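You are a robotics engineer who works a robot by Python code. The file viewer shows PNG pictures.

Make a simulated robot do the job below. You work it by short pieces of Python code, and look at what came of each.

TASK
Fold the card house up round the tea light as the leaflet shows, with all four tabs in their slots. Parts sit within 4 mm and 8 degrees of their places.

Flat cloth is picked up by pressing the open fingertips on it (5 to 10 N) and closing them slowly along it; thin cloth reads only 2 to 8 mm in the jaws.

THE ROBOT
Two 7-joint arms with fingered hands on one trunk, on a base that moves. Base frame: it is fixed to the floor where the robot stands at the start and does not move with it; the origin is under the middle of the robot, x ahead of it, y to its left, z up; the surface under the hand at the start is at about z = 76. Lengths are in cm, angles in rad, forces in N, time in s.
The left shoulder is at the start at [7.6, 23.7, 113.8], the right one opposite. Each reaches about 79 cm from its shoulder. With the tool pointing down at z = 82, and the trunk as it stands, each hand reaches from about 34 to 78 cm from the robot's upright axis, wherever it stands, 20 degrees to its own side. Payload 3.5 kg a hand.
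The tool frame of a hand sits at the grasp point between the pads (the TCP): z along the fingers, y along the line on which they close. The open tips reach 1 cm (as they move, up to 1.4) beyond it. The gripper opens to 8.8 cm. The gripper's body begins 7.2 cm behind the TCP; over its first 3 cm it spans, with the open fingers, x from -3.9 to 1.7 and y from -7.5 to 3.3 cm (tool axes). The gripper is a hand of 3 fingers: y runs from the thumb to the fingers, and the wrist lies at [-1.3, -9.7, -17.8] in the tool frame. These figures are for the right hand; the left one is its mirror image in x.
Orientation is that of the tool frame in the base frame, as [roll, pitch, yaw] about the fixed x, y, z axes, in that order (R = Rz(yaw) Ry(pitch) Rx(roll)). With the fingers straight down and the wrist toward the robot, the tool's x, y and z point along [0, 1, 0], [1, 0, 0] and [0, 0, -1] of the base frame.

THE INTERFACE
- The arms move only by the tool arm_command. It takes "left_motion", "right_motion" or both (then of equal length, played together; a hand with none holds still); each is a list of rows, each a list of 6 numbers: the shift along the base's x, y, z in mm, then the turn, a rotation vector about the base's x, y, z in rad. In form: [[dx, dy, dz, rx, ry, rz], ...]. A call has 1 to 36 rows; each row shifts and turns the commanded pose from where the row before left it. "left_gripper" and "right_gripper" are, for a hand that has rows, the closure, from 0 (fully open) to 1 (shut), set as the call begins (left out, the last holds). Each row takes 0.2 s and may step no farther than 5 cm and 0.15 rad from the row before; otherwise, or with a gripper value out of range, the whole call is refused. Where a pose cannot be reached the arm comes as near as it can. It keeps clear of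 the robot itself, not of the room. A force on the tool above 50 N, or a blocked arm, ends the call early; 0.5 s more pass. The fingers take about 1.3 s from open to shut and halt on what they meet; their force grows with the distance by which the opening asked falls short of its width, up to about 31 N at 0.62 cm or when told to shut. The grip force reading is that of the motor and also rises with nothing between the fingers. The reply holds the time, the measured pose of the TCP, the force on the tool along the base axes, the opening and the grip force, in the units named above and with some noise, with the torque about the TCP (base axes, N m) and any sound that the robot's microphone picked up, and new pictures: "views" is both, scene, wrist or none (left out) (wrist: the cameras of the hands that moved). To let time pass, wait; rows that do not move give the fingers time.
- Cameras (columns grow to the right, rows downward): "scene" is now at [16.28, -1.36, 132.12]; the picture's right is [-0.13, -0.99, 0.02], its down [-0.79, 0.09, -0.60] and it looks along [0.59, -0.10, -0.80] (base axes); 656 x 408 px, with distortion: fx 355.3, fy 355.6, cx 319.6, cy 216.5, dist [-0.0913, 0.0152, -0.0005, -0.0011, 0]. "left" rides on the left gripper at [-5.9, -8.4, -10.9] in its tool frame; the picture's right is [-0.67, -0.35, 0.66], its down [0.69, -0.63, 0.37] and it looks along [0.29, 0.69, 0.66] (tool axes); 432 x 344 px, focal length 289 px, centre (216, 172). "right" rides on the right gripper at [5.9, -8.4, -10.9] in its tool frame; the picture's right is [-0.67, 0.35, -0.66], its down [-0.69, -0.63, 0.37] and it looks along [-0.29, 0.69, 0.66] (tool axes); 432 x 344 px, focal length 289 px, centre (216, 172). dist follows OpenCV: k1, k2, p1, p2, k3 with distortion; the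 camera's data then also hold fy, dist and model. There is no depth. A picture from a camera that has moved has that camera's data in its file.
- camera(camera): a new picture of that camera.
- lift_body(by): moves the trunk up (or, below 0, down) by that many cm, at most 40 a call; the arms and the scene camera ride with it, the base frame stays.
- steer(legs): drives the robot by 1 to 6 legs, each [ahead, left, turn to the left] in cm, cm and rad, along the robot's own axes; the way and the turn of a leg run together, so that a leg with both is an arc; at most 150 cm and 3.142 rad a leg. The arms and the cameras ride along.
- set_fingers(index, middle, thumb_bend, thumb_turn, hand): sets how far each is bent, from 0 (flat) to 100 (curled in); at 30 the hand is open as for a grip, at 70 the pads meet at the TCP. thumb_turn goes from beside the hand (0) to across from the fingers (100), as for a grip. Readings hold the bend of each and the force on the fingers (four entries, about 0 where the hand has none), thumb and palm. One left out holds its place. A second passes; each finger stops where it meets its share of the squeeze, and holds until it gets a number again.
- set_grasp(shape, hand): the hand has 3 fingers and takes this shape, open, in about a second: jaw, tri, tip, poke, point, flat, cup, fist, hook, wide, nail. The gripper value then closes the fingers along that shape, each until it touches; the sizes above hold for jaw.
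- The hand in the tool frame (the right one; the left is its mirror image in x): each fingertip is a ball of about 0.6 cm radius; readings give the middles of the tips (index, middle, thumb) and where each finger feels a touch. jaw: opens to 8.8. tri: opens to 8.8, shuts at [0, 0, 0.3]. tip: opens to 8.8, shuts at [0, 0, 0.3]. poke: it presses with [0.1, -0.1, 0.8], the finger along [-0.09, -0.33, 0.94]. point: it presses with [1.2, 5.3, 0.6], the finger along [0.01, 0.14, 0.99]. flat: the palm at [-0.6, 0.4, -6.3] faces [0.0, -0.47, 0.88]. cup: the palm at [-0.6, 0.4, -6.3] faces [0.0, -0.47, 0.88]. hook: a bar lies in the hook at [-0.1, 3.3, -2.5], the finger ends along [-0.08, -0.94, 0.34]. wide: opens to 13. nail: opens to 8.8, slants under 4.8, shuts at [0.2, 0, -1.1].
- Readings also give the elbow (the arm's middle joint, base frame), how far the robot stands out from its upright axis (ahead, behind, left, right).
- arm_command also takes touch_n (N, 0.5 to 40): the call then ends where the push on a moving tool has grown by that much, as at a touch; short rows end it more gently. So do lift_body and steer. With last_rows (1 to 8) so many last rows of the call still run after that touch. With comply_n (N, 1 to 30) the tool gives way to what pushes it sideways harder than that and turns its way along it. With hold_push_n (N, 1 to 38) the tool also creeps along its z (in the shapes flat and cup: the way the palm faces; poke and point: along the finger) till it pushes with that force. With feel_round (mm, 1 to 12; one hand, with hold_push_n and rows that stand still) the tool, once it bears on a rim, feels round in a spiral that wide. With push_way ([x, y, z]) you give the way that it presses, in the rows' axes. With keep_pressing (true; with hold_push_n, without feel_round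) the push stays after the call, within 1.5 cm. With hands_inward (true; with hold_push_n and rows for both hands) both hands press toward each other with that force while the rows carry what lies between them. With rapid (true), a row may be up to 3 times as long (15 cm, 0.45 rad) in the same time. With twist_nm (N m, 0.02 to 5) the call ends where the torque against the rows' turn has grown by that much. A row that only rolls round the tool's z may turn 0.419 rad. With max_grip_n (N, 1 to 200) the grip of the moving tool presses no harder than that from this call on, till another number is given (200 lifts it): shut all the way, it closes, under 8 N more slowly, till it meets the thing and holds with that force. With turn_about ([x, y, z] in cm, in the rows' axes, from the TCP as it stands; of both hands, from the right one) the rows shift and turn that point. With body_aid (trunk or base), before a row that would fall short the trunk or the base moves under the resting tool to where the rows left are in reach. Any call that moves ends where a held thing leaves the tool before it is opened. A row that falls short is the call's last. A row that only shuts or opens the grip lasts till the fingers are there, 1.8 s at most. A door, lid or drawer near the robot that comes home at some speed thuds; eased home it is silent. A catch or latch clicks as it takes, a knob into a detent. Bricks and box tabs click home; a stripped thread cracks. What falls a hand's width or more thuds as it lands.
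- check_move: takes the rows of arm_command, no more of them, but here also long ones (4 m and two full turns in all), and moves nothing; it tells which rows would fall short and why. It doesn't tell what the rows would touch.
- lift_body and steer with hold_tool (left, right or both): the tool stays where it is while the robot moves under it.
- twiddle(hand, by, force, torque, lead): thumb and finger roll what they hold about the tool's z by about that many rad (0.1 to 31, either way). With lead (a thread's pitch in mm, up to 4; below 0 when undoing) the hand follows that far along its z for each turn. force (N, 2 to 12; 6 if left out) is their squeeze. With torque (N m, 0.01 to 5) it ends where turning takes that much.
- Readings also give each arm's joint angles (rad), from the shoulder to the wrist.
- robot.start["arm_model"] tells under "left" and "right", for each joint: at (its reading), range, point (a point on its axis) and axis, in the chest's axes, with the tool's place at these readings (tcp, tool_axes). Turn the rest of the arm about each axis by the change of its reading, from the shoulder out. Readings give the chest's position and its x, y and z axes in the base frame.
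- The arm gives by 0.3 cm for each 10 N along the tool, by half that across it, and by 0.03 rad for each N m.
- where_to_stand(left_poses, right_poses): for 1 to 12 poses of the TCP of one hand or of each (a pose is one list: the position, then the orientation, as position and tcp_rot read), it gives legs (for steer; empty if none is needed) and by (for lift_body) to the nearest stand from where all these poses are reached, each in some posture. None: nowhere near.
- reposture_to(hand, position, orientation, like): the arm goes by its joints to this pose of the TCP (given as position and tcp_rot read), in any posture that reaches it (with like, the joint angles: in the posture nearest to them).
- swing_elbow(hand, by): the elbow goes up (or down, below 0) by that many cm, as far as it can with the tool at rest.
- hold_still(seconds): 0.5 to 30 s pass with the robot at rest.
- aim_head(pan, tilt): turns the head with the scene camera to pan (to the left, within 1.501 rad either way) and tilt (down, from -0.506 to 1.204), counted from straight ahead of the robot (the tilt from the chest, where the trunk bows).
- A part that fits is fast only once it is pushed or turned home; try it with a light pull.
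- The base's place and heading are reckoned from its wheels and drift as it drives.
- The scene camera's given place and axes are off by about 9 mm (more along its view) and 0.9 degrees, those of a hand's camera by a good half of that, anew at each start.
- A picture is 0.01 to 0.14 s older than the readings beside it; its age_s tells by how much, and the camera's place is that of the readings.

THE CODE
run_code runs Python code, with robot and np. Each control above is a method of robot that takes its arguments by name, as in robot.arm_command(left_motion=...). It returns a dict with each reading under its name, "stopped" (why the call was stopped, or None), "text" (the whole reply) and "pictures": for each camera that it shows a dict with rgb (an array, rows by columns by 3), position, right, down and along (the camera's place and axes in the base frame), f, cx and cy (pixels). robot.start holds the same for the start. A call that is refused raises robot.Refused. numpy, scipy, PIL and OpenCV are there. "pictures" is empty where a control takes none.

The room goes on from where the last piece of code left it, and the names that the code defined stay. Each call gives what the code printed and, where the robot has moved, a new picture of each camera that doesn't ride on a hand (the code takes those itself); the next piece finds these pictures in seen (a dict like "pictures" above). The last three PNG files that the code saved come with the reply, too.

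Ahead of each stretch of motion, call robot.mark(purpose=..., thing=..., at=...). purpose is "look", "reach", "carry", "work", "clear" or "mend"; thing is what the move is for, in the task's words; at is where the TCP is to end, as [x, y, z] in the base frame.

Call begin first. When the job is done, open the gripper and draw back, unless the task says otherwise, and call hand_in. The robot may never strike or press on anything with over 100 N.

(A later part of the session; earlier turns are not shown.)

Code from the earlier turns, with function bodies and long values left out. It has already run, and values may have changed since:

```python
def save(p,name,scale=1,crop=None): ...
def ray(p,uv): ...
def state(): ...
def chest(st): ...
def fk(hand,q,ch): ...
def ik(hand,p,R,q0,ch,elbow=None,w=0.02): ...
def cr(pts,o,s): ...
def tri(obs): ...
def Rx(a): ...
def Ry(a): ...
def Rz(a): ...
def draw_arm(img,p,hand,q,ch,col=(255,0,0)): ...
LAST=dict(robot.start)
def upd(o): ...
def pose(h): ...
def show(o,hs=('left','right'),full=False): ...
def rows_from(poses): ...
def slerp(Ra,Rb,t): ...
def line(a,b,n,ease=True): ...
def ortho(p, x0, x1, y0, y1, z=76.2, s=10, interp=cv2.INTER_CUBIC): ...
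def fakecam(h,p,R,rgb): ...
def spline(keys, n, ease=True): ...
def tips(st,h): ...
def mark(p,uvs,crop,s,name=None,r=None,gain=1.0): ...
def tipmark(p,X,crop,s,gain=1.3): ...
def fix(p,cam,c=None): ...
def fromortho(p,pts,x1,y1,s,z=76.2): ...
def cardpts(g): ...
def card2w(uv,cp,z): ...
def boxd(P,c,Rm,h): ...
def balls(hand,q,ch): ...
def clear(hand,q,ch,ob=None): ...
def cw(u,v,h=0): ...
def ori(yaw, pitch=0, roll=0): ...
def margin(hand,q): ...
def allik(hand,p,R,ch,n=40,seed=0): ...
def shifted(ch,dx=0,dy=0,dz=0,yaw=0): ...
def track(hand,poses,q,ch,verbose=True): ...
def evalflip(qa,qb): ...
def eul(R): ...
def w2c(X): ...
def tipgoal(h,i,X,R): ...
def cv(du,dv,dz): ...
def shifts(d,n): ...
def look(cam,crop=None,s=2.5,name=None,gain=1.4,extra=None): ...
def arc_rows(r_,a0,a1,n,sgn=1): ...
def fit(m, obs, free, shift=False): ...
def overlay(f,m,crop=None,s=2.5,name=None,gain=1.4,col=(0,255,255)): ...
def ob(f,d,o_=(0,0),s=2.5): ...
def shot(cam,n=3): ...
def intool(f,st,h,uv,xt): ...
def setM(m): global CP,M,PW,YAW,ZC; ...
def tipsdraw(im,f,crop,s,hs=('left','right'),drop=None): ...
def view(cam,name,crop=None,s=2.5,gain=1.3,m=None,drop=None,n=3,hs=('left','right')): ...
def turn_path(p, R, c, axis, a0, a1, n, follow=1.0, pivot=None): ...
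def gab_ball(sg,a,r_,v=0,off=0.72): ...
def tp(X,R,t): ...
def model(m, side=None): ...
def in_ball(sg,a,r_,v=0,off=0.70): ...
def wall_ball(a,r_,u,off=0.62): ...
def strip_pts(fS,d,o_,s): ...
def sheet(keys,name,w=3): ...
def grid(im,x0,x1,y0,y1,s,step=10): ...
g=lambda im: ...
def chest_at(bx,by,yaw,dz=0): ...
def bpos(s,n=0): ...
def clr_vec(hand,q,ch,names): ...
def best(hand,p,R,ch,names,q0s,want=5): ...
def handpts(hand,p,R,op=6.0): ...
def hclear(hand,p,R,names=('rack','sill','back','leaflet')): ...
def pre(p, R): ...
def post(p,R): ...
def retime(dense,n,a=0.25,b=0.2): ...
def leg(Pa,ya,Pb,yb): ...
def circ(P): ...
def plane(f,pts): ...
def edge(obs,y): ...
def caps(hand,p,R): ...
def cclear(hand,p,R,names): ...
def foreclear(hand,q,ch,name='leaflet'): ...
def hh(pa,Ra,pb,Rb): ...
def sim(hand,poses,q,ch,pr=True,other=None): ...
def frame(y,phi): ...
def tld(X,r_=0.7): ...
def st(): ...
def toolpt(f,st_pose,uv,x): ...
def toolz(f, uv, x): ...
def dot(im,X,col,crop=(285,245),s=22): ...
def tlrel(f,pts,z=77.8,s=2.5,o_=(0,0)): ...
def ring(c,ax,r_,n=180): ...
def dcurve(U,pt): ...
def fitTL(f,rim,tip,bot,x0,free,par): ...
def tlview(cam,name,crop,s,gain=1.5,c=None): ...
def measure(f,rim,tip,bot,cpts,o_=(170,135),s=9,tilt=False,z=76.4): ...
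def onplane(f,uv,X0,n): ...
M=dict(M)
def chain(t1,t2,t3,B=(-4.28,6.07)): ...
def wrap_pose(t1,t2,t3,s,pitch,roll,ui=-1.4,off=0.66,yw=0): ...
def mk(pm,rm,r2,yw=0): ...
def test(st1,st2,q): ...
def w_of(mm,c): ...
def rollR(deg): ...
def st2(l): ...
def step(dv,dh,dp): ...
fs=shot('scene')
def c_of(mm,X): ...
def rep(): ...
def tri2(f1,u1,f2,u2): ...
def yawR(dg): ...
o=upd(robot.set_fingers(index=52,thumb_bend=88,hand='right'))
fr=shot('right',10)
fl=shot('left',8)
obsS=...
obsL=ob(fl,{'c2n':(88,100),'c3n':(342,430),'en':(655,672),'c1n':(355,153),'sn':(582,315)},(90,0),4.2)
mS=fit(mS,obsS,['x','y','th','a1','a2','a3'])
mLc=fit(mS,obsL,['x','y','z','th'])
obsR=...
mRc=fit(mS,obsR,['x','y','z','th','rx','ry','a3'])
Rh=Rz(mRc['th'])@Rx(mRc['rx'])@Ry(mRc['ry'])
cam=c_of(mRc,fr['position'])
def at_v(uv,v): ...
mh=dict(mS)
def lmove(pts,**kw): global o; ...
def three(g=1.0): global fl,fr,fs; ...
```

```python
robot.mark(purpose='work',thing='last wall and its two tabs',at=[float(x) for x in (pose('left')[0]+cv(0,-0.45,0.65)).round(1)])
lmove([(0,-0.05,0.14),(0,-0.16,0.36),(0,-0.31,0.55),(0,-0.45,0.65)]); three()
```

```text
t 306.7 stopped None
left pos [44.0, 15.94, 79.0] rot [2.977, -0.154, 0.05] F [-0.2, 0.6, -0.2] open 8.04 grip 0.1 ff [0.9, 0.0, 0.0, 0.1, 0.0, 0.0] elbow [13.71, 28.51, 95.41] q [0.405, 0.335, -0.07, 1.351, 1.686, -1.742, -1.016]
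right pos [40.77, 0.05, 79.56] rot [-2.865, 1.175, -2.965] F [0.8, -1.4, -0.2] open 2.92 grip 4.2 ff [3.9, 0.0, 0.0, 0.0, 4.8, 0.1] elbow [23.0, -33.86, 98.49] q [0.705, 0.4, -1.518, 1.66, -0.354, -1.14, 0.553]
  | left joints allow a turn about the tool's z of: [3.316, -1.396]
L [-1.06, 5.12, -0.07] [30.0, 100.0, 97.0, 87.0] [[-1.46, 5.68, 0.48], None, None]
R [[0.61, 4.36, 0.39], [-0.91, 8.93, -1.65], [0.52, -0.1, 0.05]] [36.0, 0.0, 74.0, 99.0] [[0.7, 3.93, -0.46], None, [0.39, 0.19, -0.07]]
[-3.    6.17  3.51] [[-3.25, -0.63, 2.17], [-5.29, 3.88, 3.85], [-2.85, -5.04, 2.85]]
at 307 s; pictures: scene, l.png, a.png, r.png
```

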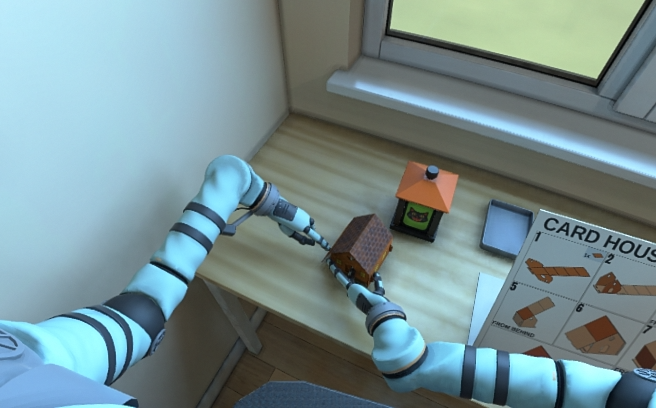

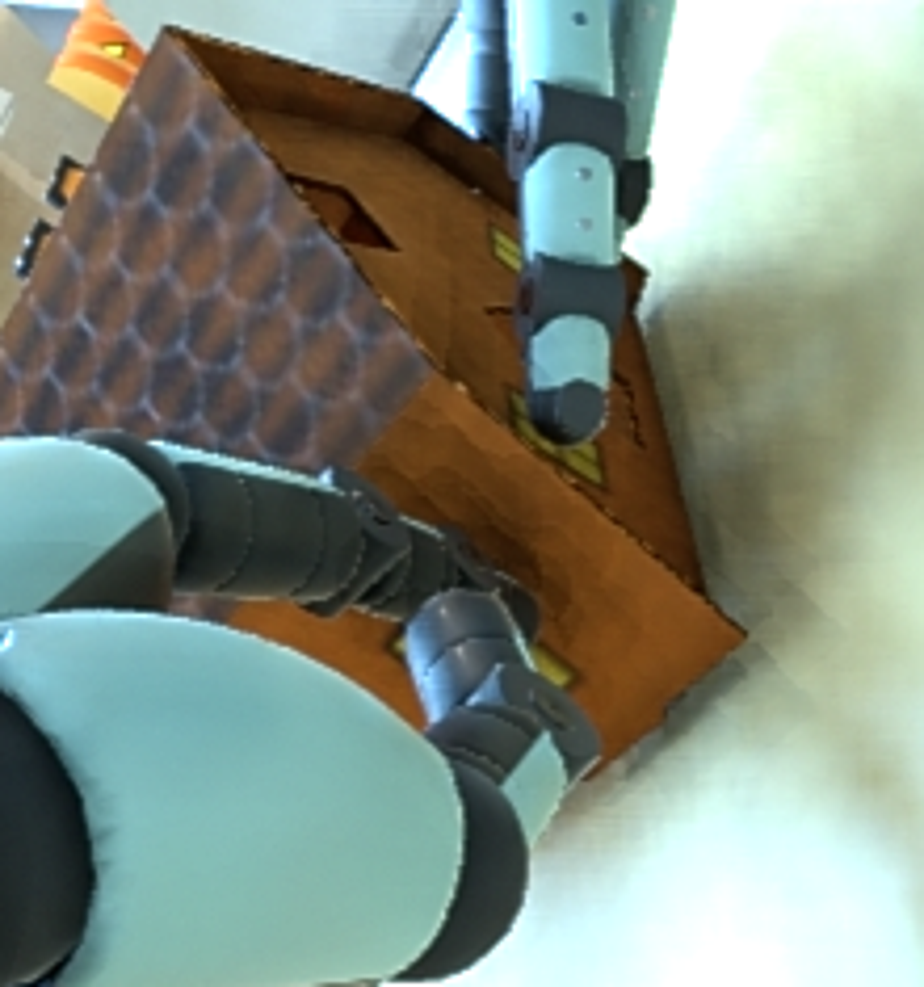

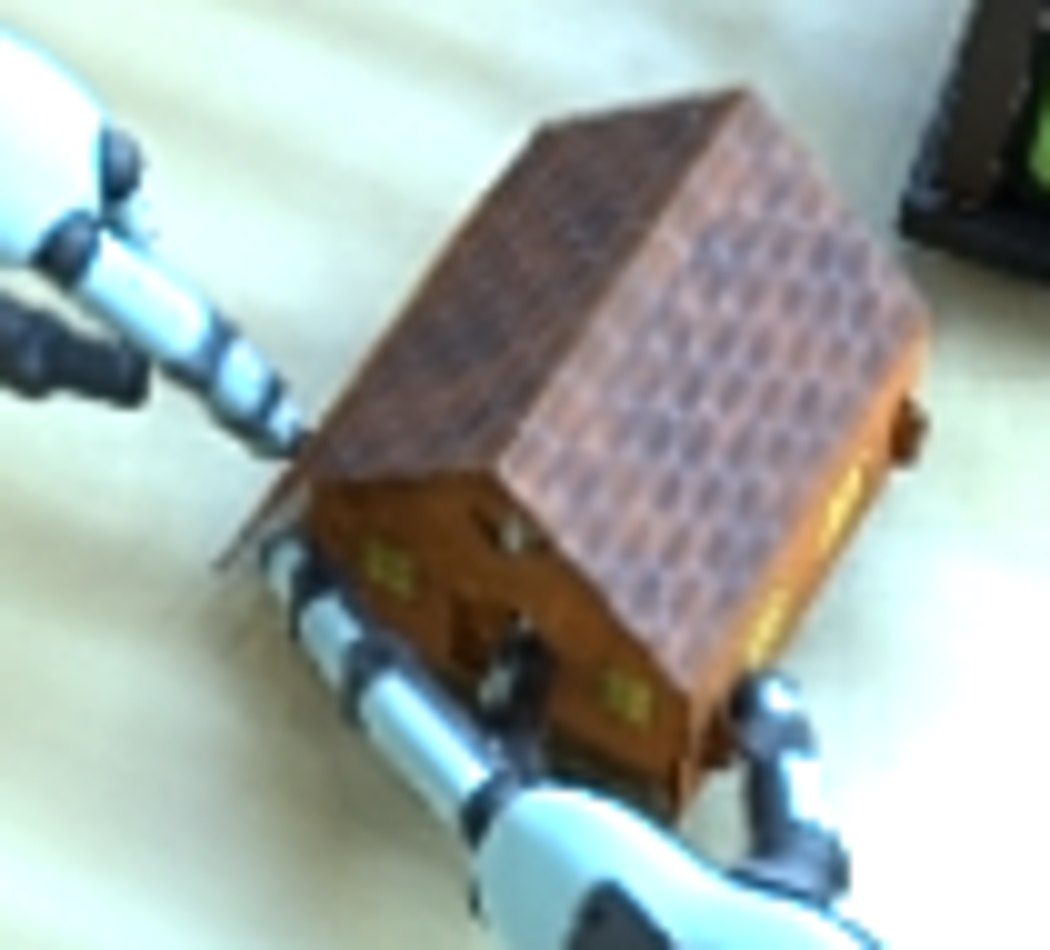

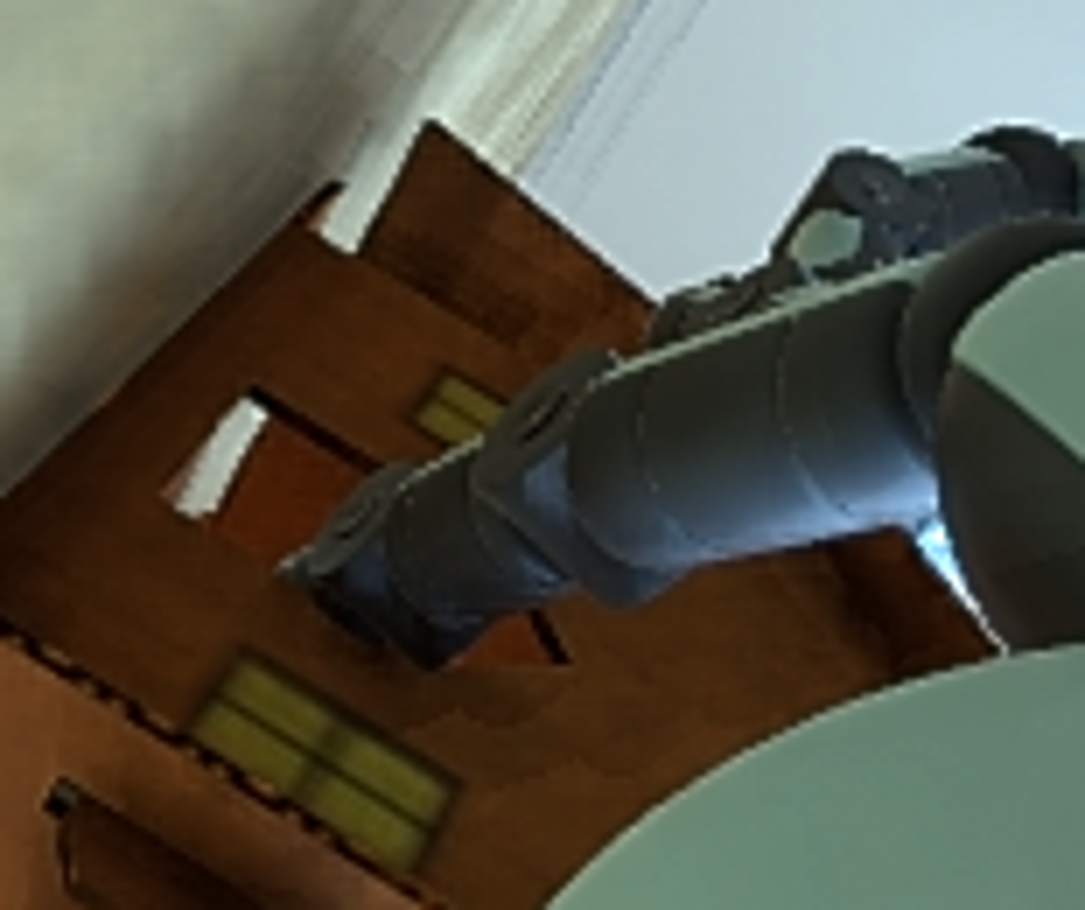

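```python
pL,RL=pose('left'); q0=np.array(LAST['left_joint angles']); ch2=chest(LAST); ftL=np.array(LAST['left_fingertips']); ti=np.array([-1.15,5.2,-0.03])
pR,RR=pose('right')
nail=np.array([-0.42,0.56,0.5])
parts={'thumb':(ftL[2],0.65),'thIP':(np.array([-1.7,1.4,-1.8]),0.8),'thMP':(np.array([-1.2,-1.5,-3]),1.3),'dip':(ti+[0,-0.25,-1.7],0.75),'pip':(ti+[0,-0.6,-4.0],0.9),'midPIP':(np.array([0.9,2.4,-2.2]),0.9)}
rmid=[tips(LAST,'right')[1]+RR@np.array([0,-0.88,-0.47])*k for k in (0,1.5,3,4.5,6)]
for hd,pt,rl in ((-20,10,-10),(-5,10,-10),(-5,10,-18),(-5,22,-10),(-5,22,-18),(10,15,-10),(10,15,0)):
    R=ori(hd,pt,rl); out=[]
    for th3,c in ((157,(-2,6.4,2.7)),(180,(-2,5.05,2.7))):
        p,_=tp(cw(*c),R,ti); n=cv(0,-np.sin(np.radians(th3-90)),-np.cos(np.radians(th3-90))); nt=R.T@n
        gaps={k:round(float(-(R@(x-ti))@n+0.6-r_),1) for k,(x,r_) in parts.items()}
        dr=min(np.linalg.norm(p+R@x-y)-r_-0.8 for x,r_ in list(parts.values())+[(ti,0.6)] for y in rmid)
        out.append((round(float(nail@nt),2),gaps,round(float(dr),1)))
    P=[tp(cw(-2.5,6.4,2.9),slerp(RL,R,s_),ti) for s_ in np.linspace(0,1,14)]
    q,r=sim('left',P,q0,ch2,pr=False)
    print(hd,pt,rl,np.round(r,2),fk('left',q,ch2)[2][3].round(0),fk('left',q,ch2)[2][5].round(0),q.round(2),hh(pR,RR,p,R)); print('    ',out[0]); print('    ',out[1])
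```

```text
-20 10 -10 [ 0.    0.33 37.5   7.5 ] [ 0. 17. 91.] [28. 22. 94.] [-0.04 -0.08  0.07  1.87  0.84 -1.3  -0.15] (9.0, 'knuck', 'cam')
     (0.63, {'thumb': 0.9, 'thIP': 0.4, 'thMP': 1.0, 'dip': 0.8, 'pip': 1.9, 'midPIP': 2.6}, 1.1)
     (0.55, {'thumb': 0.2, 'thIP': -0.1, 'thMP': 0.4, 'dip': 0.2, 'pip': 0.5, 'midPIP': 2.4}, -0.1)
-5 10 -10 [ 0.    0.08 33.8   7.5 ] [-2. 10. 93.] [26. 18. 94.] [-0.13 -0.32  0.09  1.93  0.5  -1.17 -0.1 ] (5.5, 'flange', 'cam')
     (0.48, {'thumb': 0.2, 'thIP': -0.6, 'thMP': -0.7, 'dip': 0.7, 'pip': 1.6, 'midPIP': 1.9}, 0.1)
     (0.38, {'thumb': -0.5, 'thIP': -1.1, 'thMP': -1.5, 'dip': 0.1, 'pip': 0.2, 'midPIP': 1.5}, -0.9)
-5 10 -18 [ 0.    0.14 35.4   7.5 ] [-1. 12. 92.] [26. 19. 93.] [-0.11 -0.26  0.12  1.91  0.67 -1.2  -0.04] (6.9, 'flange', 'cam')
     (0.49, {'thumb': 0.4, 'thIP': -0.4, 'thMP': -0.5, 'dip': 0.8, 'pip': 2.0, 'midPIP': 1.9}, 0.3)
     (0.42, {'thumb': -0.3, 'thIP': -1.0, 'thMP': -1.2, 'dip': 0.3, 'pip': 0.7, 'midPIP': 1.7}, -0.8)
-5 22 -10 [ 0.    0.02 33.4   7.5 ] [-4.  8. 94.] [23. 17. 90.] [-0.22 -0.38  0.13  1.87  0.65 -0.82 -0.49] (5.1, 'flange', 'cam')
     (0.39, {'thumb': -0.2, 'thIP': -1.1, 'thMP': -1.6, 'dip': 0.5, 'pip': 1.3, 'midPIP': 1.5}, 0.2)
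     (0.35, {'thumb': -0.7, 'thIP': -1.3, 'thMP': -1.8, 'dip': -0.0, 'pip': -0.0, 'midPIP': 1.4}, -0.9)
-5 22 -18 [ 0.    0.02 34.3   7.3 ] [-3.  8. 94.] [23. 18. 89.] [-0.2  -0.38  0.19  1.84  0.81 -0.9  -0.47] (5.9, 'flange', 'cam')
     (0.38, {'thumb': -0.0, 'thIP': -1.0, 'thMP': -1.6, 'dip': 0.7, 'pip': 1.7, 'midPIP': 1.4}, 0.2)
     (0.37, {'thumb': -0.5, 'thIP': -1.3, 'thMP': -1.7, 'dip': 0.2, 'pip': 0.5, 'midPIP': 1.4}, -0.8)
10 15 -10 [ 0.    0.02 29.4   7.5 ] [-4.  8. 94.] [24. 12. 92.] [-0.26 -0.38 -0.06  1.91  0.04 -0.81  0.18] (0.7, 'flange', 'cam')
     (0.26, {'thumb': -0.7, 'thIP': -1.7, 'thMP': -2.8, 'dip': 0.4, 'pip': 1.1, 'midPIP': 0.8}, -0.9)
     (0.17, {'thumb': -1.4, 'thIP': -2.2, 'thMP': -3.4, 'dip': -0.2, 'pip': -0.4, 'midPIP': 0.5}, -0.7)
10 15 0 [ 0.    0.02 27.3   7.5 ] [-4.  7. 94.] [24. 10. 93.] [-0.25 -0.38 -0.14  1.9  -0.23 -0.83  0.28] (-0.8, 'flange', 'cam')
     (0.24, {'thumb': -0.9, 'thIP': -1.9, 'thMP': -2.9, 'dip': 0.2, 'pip': 0.6, 'midPIP': 0.8}, -1.0)
     (0.12, {'thumb': -1.6, 'thIP': -2.3, 'thMP': -3.6, 'dip': -0.4, 'pip': -0.9, 'midPIP': 0.3}, -0.7)
at 307 s; pictures: none, as the robot has not moved
```

```python
pL,RL=pose('left'); q0=np.array(LAST['left_joint angles']); ti=np.array(LAST['left_fingertips'])[0]
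tw=np.array([0.3,-7.1,-1.1])
for hd,pt,rl in ((-95,48,8),(-95,48,0),(-85,48,8),(-103,48,8),(-95,55,5)):
    RT=ori(hd,pt,rl)
    keys=[(pL,RL)]+[tp(cw(-3,v_,h_),RL,ti) for v_,h_ in ((6.9,4.0),(7.9,5.7),(8.5,7.9),(8.5,10.3))]+[tp(cw(-3,7.6,13.8),slerp(RL,RT,0.1),ti),tp(cw(-2.8,4.0,19.0),slerp(RL,RT,0.5),ti),tp(cw(-2.3,7.8,14.8),RT,tw)]
    pV=retime(spline(keys,400,ease=False),16,0.35,0.2)
    q,r=sim('left',pV,q0,ch2,pr=False)
    P=[tp(cw(-2.3,v_,h_),RT,tw) for v_,h_ in ((8,12),(8.6,9.5),(8.4,7),(7.5,4.8),(6.3,3.3),(5.1,3.0),(5.1,2.0))]
    q2,r2=sim('left',P,q,ch2,pr=False)
    print(hd,pt,rl,np.round(r,2),np.round(r2,2),fk('left',q2,ch2)[2][3].round(0),fk('left',q2,ch2)[2][5].round(0),q2.round(2),hh(pR,RR,*P[-1]),cclear('left',*P[-1],['table','lantern']),cclear('left',*P[1],['wall']))
```

```text
-95 48 8 [ 0.    0.42 41.4   5.1 ] [ 0.    0.42 38.5   8.6 ] [17. 24. 96.] [44. 24. 88.] [ 0.51  0.16 -0.02  0.96  2.31 -1.98 -1.25] (6.4, 'knuck', 'th1') {'table': (4.2, 'cam'), 'lantern': (12.4, 'knuck')} {'wall': (8.6, 'wrist')}
-95 48 0 [ 0.    0.39 41.3   5.  ] [ 0.   0.4 38.5  8.6] [18. 24. 97.] [45. 24. 88.] [ 0.57  0.18 -0.05  0.87  2.34 -1.97 -1.15] (7.0, 'knuck', 'th1') {'table': (5.2, 'cam'), 'lantern': (11.1, 'knuck')} {'wall': (8.6, 'wrist')}
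-85 48 8 [ 0.    0.61 41.3   5.2 ] [ 0.    0.51 38.1   9.  ] [14. 22. 94.] [42. 24. 88.] [ 0.41  0.11  0.05  1.11  2.16 -1.81 -1.26] (6.8, 'knuck', 'th1') {'table': (4.2, 'cam'), 'lantern': (12.1, 'knuck')} {'wall': (9.0, 'wrist')}
-103 48 8 [ 0.    0.26 41.2   5.  ] [ 0.    0.27 38.5   8.7 ] [19. 24. 97.] [46. 24. 88.] [ 0.6   0.19 -0.09  0.82  2.44 -2.13 -1.24] (6.2, 'knuck', 'th1') {'table': (4.2, 'cam'), 'lantern': (12.5, 'knuck')} {'wall': (8.7, 'wrist')}
-95 55 5 [ 0.    0.28 42.4   5.  ] [ 0.    0.27 39.2   7.6 ] [18. 24. 97.] [45. 25. 86.] [ 0.58  0.17 -0.01  0.79  2.48 -2.08 -1.24] (6.9, 'knuck', 'th1') {'table': (3.4, 'cam'), 'lantern': (12.6, 'knuck')} {'wall': (7.6, 'wrist')}
at 307 s; pictures: none, as the robot has not moved
```

```python
RT=ori(-90,48,6)
keys=[(pL,RL)]+[tp(cw(-3,v_,h_),RL,ti) for v_,h_ in ((6.9,4.0),(7.9,5.7),(8.5,7.9),(8.5,10.3))]+[tp(cw(-3,7.8,14.0),slerp(RL,RT,0.05),ti),tp(cw(-2.6,4.5,19.8),slerp(RL,RT,0.45),ti),tp(cw(-2.3,7.8,15.5),RT,tw)]
pV=retime(spline(keys,400,ease=False),17,0.45,0.2); ftL=np.array(LAST['left_fingertips'])
for p,R in pV: print(w2c(p+np.vstack([ftL[[0,2]],[[0,-4.4,-3]]])@R.T).round(1).tolist())
print(np.abs(np.array(rows_from(pV))[:,3:]).max())
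robot.mark(purpose='mend',thing='last wall and its two tabs',at=[float(x) for x in pV[-1][0].round(1)])
o=upd(robot.arm_command(left_motion=rows_from(pV))); show(o); rep()
o=upd(robot.set_grasp(shape='wide',hand='left')); show(o,('left',)); print(LAST['left_fingertips'],LAST['left_bend'],w2c(tips(LAST,'left')).round(2))
m=dict(M); m.update(a1=24,a2=66,a3=4)
fl=view('left','l.png',s=2.2,gain=1.6,m=m); fs=view('scene','a.png',crop=(250,140,420,310),s=6,m=m); fr=view('right','r.png',s=2.2,gain=1.5,m=m)
```

```text
[[-3.0, 6.2, 3.5], [-4.5, 8.6, 5.2], [-5.0, 15.9, 5.0]]
[[-3.0, 6.6, 3.8], [-4.5, 9.1, 5.4], [-5.0, 16.3, 5.2]]
[[-3.0, 7.2, 4.4], [-4.5, 9.7, 6.0], [-5.0, 16.9, 5.9]]
[[-3.0, 7.8, 5.4], [-4.5, 10.2, 7.1], [-5.0, 17.5, 6.9]]
[[-3.0, 8.3, 6.8], [-4.5, 10.8, 8.5], [-5.0, 18.0, 8.3]]
[[-3.0, 8.5, 8.7], [-4.5, 11.0, 10.3], [-5.0, 18.2, 10.1]]
[[-3.0, 8.5, 10.8], [-4.5, 10.9, 12.4], [-5.0, 18.2, 12.2]]
[[-3.0, 8.1, 13.1], [-4.5, 10.6, 14.7], [-4.9, 17.8, 14.4]]
[[-3.0, 7.4, 15.0], [-4.4, 10.0, 16.5], [-4.8, 17.2, 15.9]]
[[-2.9, 6.6, 16.7], [-4.3, 9.3, 18.0], [-4.6, 16.5, 17.0]]
[[-2.7, 5.7, 18.3], [-4.2, 8.5, 19.4], [-4.3, 15.6, 17.7]]
[[-2.6, 4.7, 19.6], [-4.0, 7.6, 20.4], [-4.0, 14.5, 18.2]]
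[[-2.5, 3.6, 20.6], [-3.9, 6.6, 21.2], [-3.7, 13.4, 18.5]]
[[-2.5, 2.5, 21.6], [-3.8, 5.6, 22.0], [-3.5, 12.1, 18.8]]
[[-2.4, 1.3, 22.5], [-3.7, 4.4, 22.6], [-3.3, 10.6, 18.9]]
[[-2.4, 0.1, 23.2], [-3.6, 3.2, 23.0], [-3.1, 9.1, 18.9]]
[[-2.4, -0.9, 23.5], [-3.6, 2.2, 23.2], [-2.9, 8.0, 18.8]]
[[-2.4, -1.4, 23.7], [-3.6, 1.7, 23.3], [-2.8, 7.3, 18.7]]
0.08287826811687313
t 310.6 stopped None
left pos [43.44, 6.48, 96.19] rot [2.304, -0.103, 0.003] F [0.4, 0.2, -0.2] open 0.03 grip 0.2 ff [0.1, 0.0, 0.0, 0.0, 0.1, 0.0] elbow [15.52, 27.1, 96.16] q [0.482, 0.284, -0.007, 1.456, 2.349, -1.845, -0.812]
right pos [40.77, 0.05, 79.57] rot [-2.865, 1.175, -2.965] F [-0.1, -0.1, 0.6] open 2.89 grip 4.4 ff [4.5, 0.1, 0.0, 0.0, 4.5, 0.0] elbow [23.0, -33.86, 98.49] q [0.705, 0.4, -1.518, 1.662, -0.353, -1.14, 0.553]
  | left joints allow a turn about the tool's z of: [3.316, -2.618]
L [-1.12, 5.29, -0.02] [28.0, 100.0, 97.0, 88.0] None
R [[0.61, 4.36, 0.39], [-0.91, 8.93, -1.65], [0.52, -0.1, 0.05]] [36.0, 0.0, 75.0, 99.0] [[0.69, 3.95, -0.45], None, [0.46, 0.26, -0.15]]
[-2.27 -1.77 23.78] [[-3.25, -0.63, 2.18], [-5.29, 3.88, 3.86], [-2.85, -5.04, 2.86]]
t 311.5 stopped None
left pos [43.44, 6.5, 96.16] rot [2.304, -0.103, 0.003] F [0.2, 0.1, 0.3] open 10.75 grip 0.1 ff [0.0, 0.0, 0.0, 0.1, 0.0, 0.0] elbow [15.52, 27.1, 96.16] q [0.482, 0.284, -0.009, 1.456, 2.349, -1.847, -0.812]
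[[-0.5, 6.91, -1.24], [0.94, 6.46, -0.82], [-0.38, -6.7, -0.89]] [13.0, 20.0, 0.0, 80.0] [[-1.83 -1.83 25.82]
 [-0.38 -1.49 25.36]
 [-2.76  7.05 15.54]]
at 312 s; pictures: scene, l.png, a.png, r.png
```

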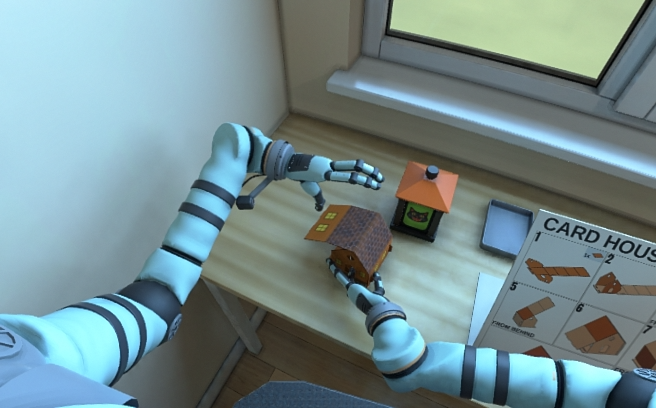

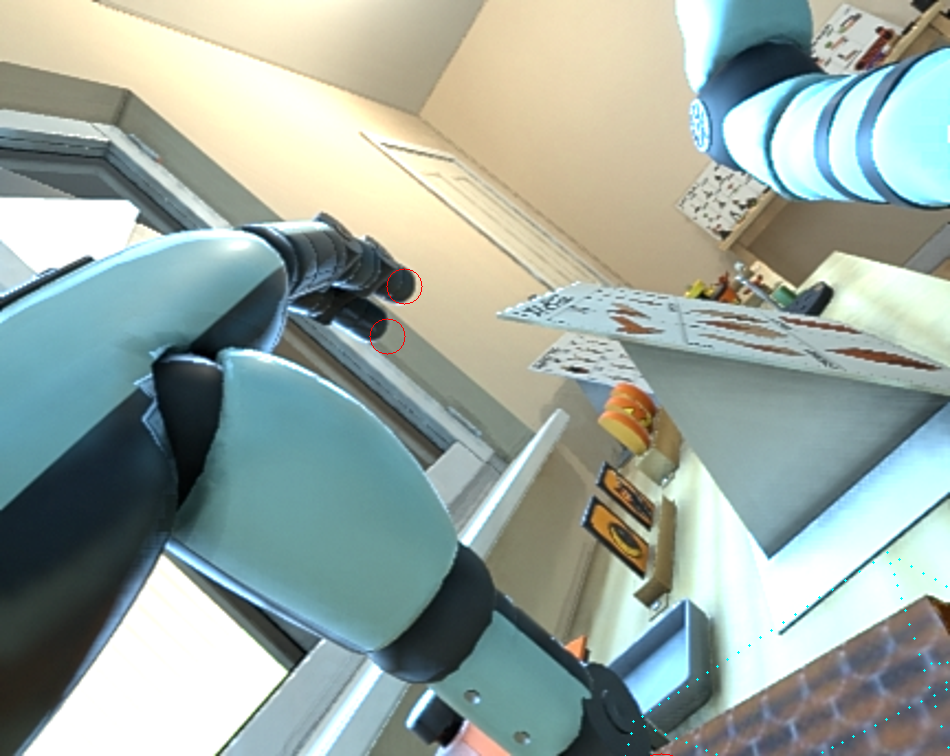

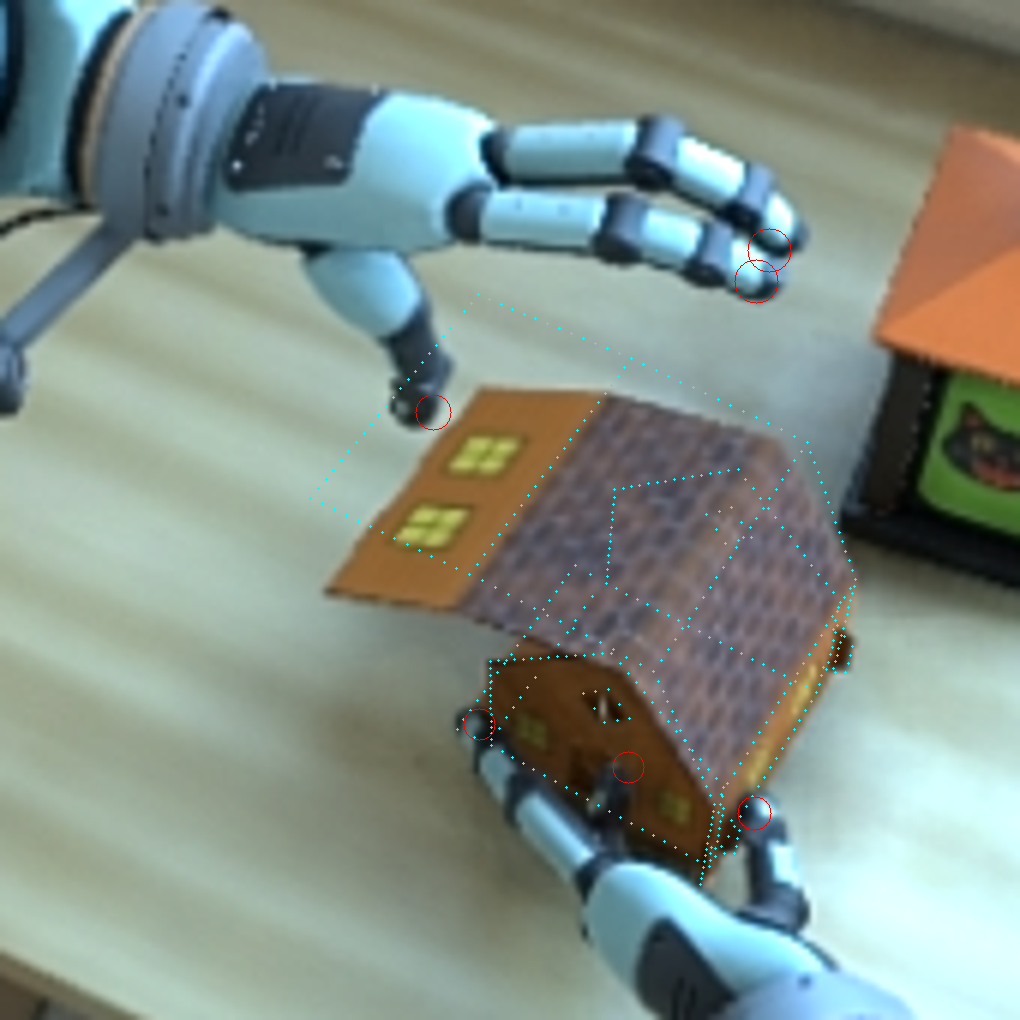

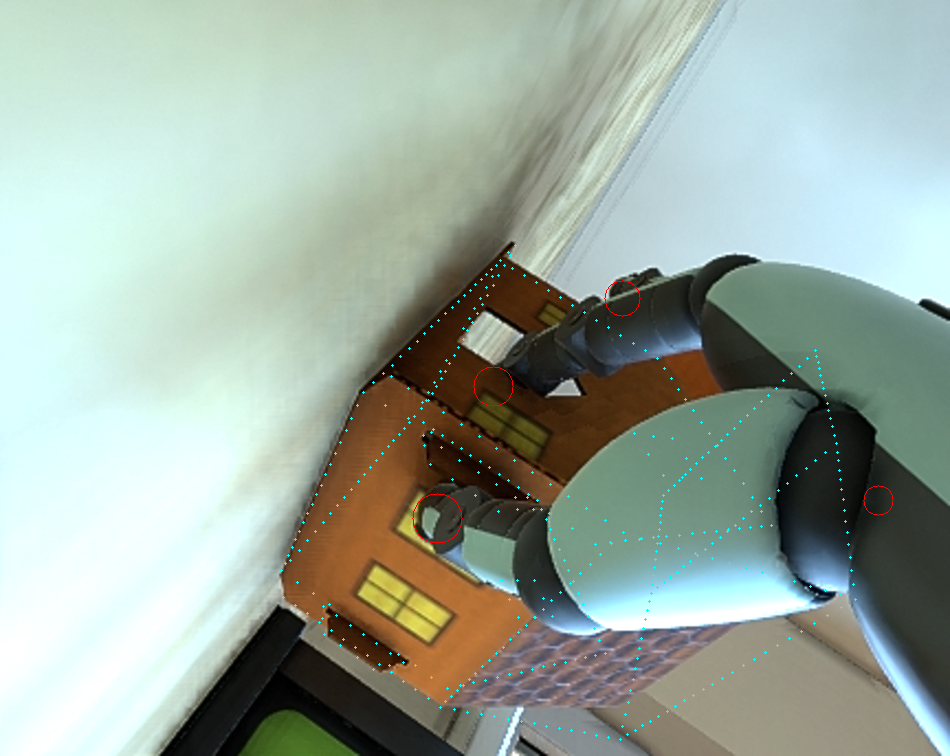

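```python
obsS=ob(fs,{'ef':(483,386),'en':(326,593),'c3f':(610,393),'c3n':(458,607),'c2f':(775,437),'c1f':(855,590),'c1n':(715,815),'neL':(490,665)},(250,140),6)
mt=dict(mS); mt.update(a1=30,a2=70,a3=15)
mS=fit(mt,obsS,['x','y','th','a1','a2','a3']); P_=model(mS)
print([c_of(mS,P_[k]).round(2)[1:] for k in ('c2n','c3n','en')])
fs=shot('scene',6); im=mark(fs,[],(290,170,340,220),18,gain=1.2); tipsdraw(im,fs,np.array((290,170,340,220)),18); save(im,'a.png')
pL,RL=pose('left')
for uv in ((413,408),(433,368),(405,315),(350,255)):
    X=onplane(fs,cr([uv],(250,140),6)[0],pL+RL@[0.0,0,0],RL[:,0]); print(uv,((X-pL)@RL).round(2),w2c(X).round(2))
```

```text
{'x': 44.36, 'y': 4.08, 'th': -13.17, 'a1': 32.7, 'a2': 71.92, 'a3': 17.13} res [-0.1  0.7 -0.2 -0.5  0.   0.2 -1.   0.   1.1  1.1  0.1 -1.1  0.1 -0.8 -0.   0.3]
[array([-0.92, 11.3 ]), array([5.15, 9.72]), array([10.08,  6.61])]
(413, 408) [-0.   -7.78 -1.01] [[-2.51  7.95 14.86]]
(433, 368) [-0.   -5.41 -2.13] [[-2.59  7.15 17.35]]
(405, 315) [ 0.   -4.12 -4.22] [[-2.98  7.77 19.7 ]]
(350, 255) [ 0.   -3.42 -6.77] [[-3.54  9.1  21.92]]
at 312 s; pictures: a.png
```

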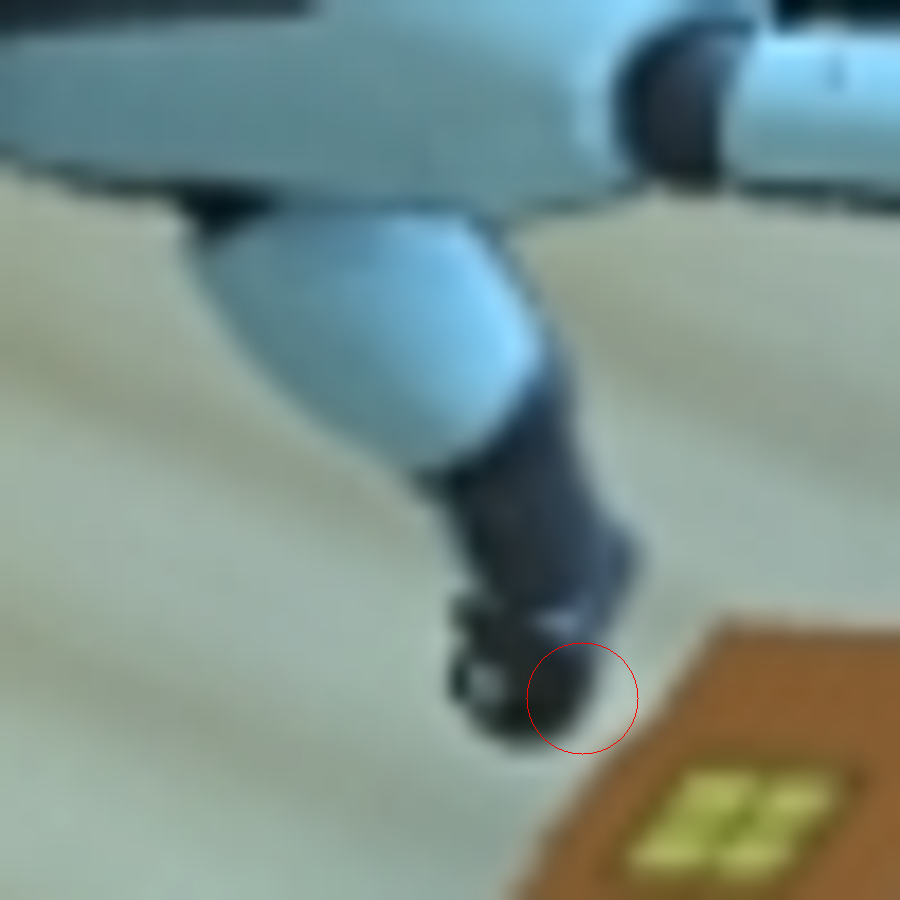

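```python
pL,RL=pose('left'); RT=ori(-92,50,5); tw=np.array([0.0,-6.1,-0.35])
keys=[(pL,RL),tp(cw(-2.3,9.0,11.5),slerp(RL,RT,0.6),tw),tp(cw(-2.2,9.35,8.75),RT,tw)]
pW=retime(spline(keys,200,ease=False),7,0.3,0.4)
robot.mark(purpose='reach',thing='last wall and its two tabs',at=[float(x) for x in pW[-1][0].round(1)])
o=upd(robot.arm_command(left_motion=rows_from(pW),left_gripper=0.15,max_grip_n=8)); show(o); print(LAST['left_fingertips'],LAST['left_bend'],w2c(tips(LAST,'left')).round(2))
fl=view('left','l.png',s=2.2,gain=1.6,m=mS); fs=view('scene','a.png',crop=(260,160,410,310),s=7,m=mS); fr=view('right','r.png',s=2.2,gain=1.5,m=mS)
```

```text
t 313.6 stopped None
left pos [44.06, 9.69, 89.42] rot [2.271, -0.091, -0.039] F [0.1, -0.7, -0.3] open 11.09 grip 0.1 ff [0.1, 0.0, 0.0, 0.0, 0.1, 0.0] elbow [16.98, 27.43, 97.08] q [0.531, 0.3, -0.002, 1.101, 2.485, -2.014, -1.012]
right pos [40.78, 0.06, 79.56] rot [-2.865, 1.175, -2.965] F [0.1, -0.2, -0.1] open 2.89 grip 4.9 ff [4.5, 0.0, 0.1, 0.0, 4.5, 0.1] elbow [23.0, -33.86, 98.49] q [0.705, 0.4, -1.518, 1.662, -0.353, -1.14, 0.553]
  | left joints allow a turn about the tool's z of: [2.967, -3.142]
[[-0.55, 6.01, -0.34], [0.9, 6.16, -0.23], [-0.01, -6.16, -0.56]] [23.0, 23.0, 0.0, 100.0] [[-2.03  1.54 17.95]
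 [-0.58  1.64 18.12]
 [-2.23  9.66  8.87]]
at 314 s; pictures: scene, l.png, a.png, r.png
```

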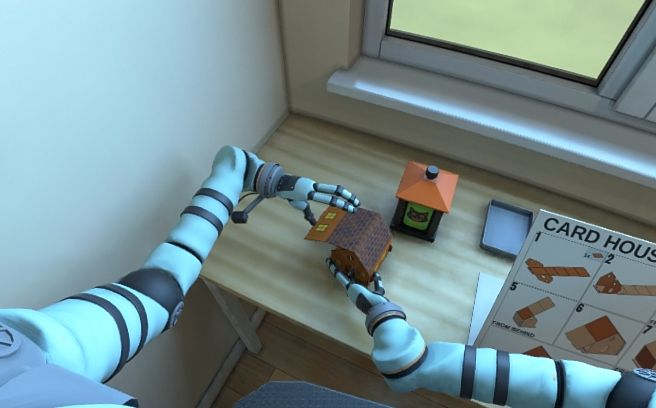

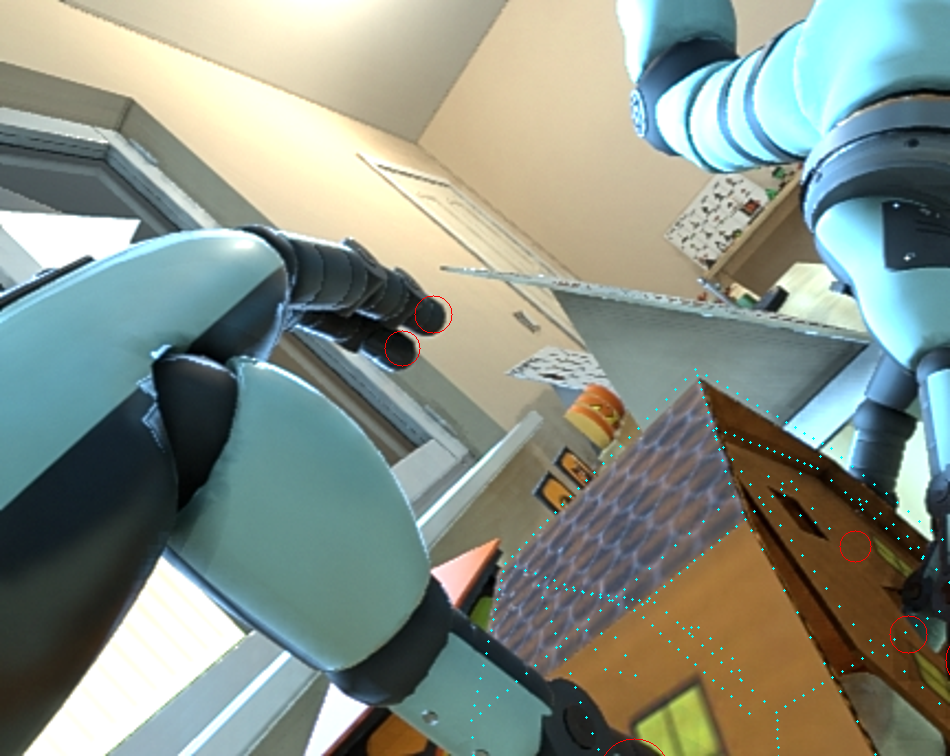

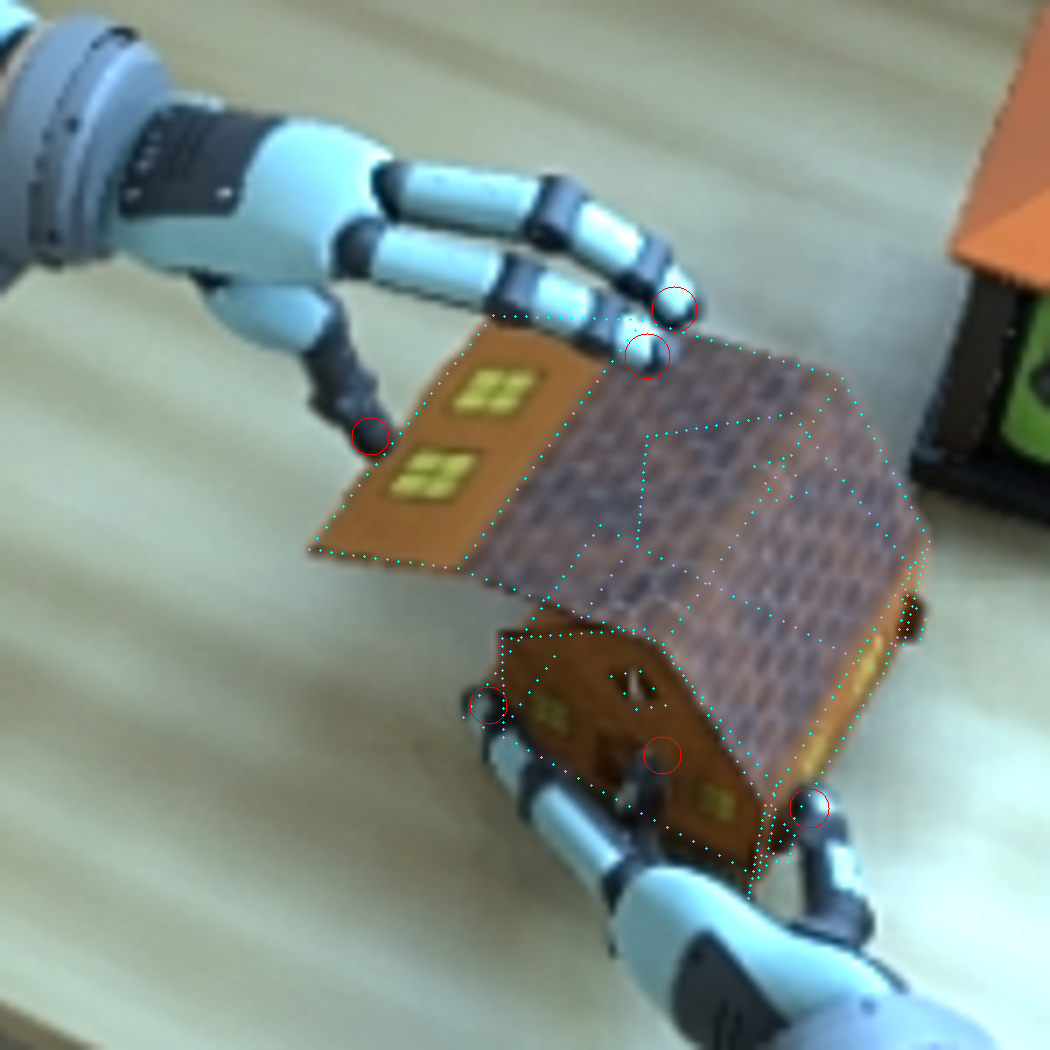

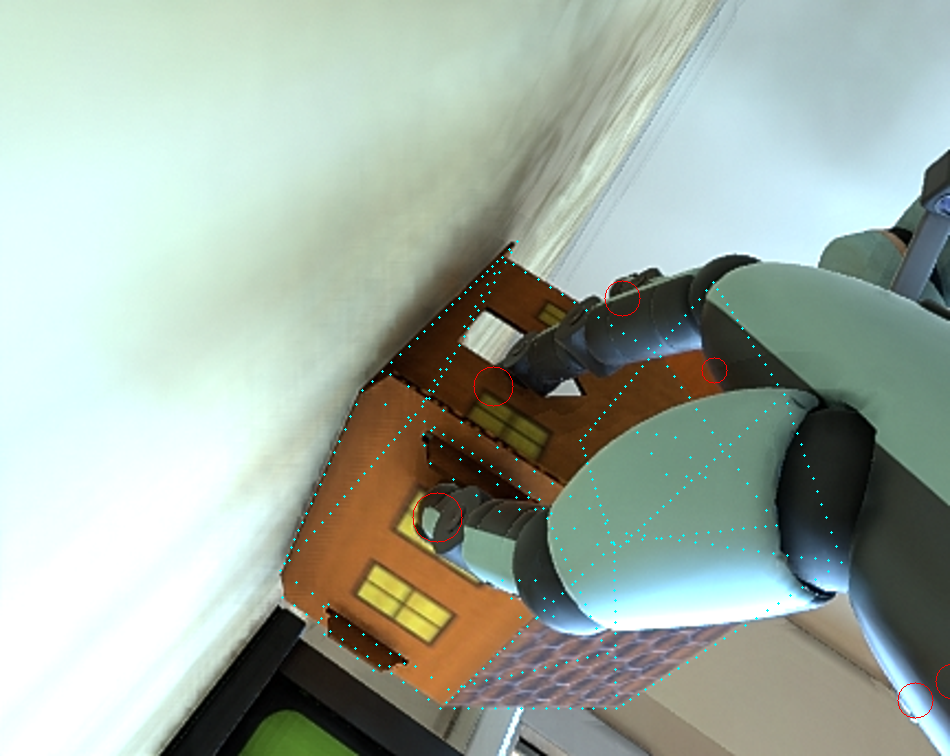

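```python
pL,RL=pose('left'); tw=np.array(LAST['left_fingertips'])[2]
keys=[(pL,RL)]+[tp(cw(-2.25,v_,h_),RL,tw) for v_,h_ in ((9.1,7.9),(7.95,5.65),(6.55,3.65),(5.9,3.3))]
pX=retime(spline(keys,300,ease=False),12,0.25,0.45); ftL=np.array(LAST['left_fingertips'])
q,r=sim('left',pX,np.array(LAST['left_joint angles']),ch2,pr=False); print(r,q.round(2),w2c(pX[-1][0]+ftL@RL.T).round(1).tolist(),cclear('left',*pX[-1],['table']))
robot.mark(purpose='work',thing='last wall and its two tabs',at=[float(x) for x in pX[-1][0].round(1)])
o=upd(robot.arm_command(left_motion=rows_from(pX),max_grip_n=5)); show(o)
def rep():
    print('L',LAST['left_fingertips'],LAST['left_bend'],o.get('left_touch')); print('R',LAST['right_fingertips'],LAST['right_bend'],o.get('right_touch'))
    print(w2c(tips(LAST,'left')).round(2).tolist(),w2c(tips(LAST,'right')).round(2).tolist())
def three(g=1.0):
    global fl,fs,fr
    fl=shot('left',5); fs=shot('scene',4); fr=shot('right',8)
    mark(fl,[],(150,80,432,344),3.5,'l.png',gain=1.7*g); mark(fs,[],(295,195,405,300),9.5,'a.png',gain=1.6*g); mark(fr,[],(185,85,340,215),7,'r.png',gain=1.35*g)
rep(); three()
```

```text
(np.float64(0.0), np.float64(0.38), np.float64(40.3), np.float64(6.2)) [ 0.53  0.2  -0.    0.94  2.37 -1.98 -1.19] [[-2.0, -2.2, 12.4], [-0.6, -2.1, 12.6], [-2.3, 5.9, 3.3]] {'table': (5.2, 'cam')}
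t 316.4 stopped None
left pos [43.37, 6.07, 84.04] rot [2.276, -0.092, -0.038] F [0.6, 1.0, 1.1] open 11.09 grip 0.0 ff [0.0, 0.1, 0.0, 0.1, 1.2, 0.1] elbow [17.05, 24.5, 96.32] q [0.532, 0.199, -0.003, 0.941, 2.368, -1.981, -1.197]
right pos [40.77, 0.03, 79.56] rot [-2.865, 1.175, -2.965] F [-0.3, -0.1, -0.5] open 2.89 grip 4.4 ff [4.1, 0.0, 0.1, 0.1, 4.9, 0.0] elbow [22.96, -34.41, 98.57] q [0.705, 0.401, -1.52, 1.662, -0.353, -1.14, 0.553]
  | left joints allow a turn about the tool's z of: [2.618, -2.443]
L [[-0.55, 6.01, -0.34], [0.9, 6.16, -0.23], [-0.04, -6.02, -0.46]] [23.0, 23.0, 0.0, 100.0] [None, None, [-0.1, -5.89, 0.01]]
R [[0.61, 4.36, 0.39], [-0.91, 8.93, -1.65], [0.52, -0.1, 0.05]] [36.0, 0.0, 75.0, 99.0] [[0.69, 3.83, -0.51], None, [0.42, 0.23, -0.08]]
[[-1.85, -2.17, 12.55], [-0.41, -2.06, 12.72], [-2.07, 5.83, 3.55]] [[-3.24, -0.65, 2.17], [-5.29, 3.86, 3.85], [-2.84, -5.06, 2.85]]
at 316 s; pictures: scene, l.png, a.png, r.png
```

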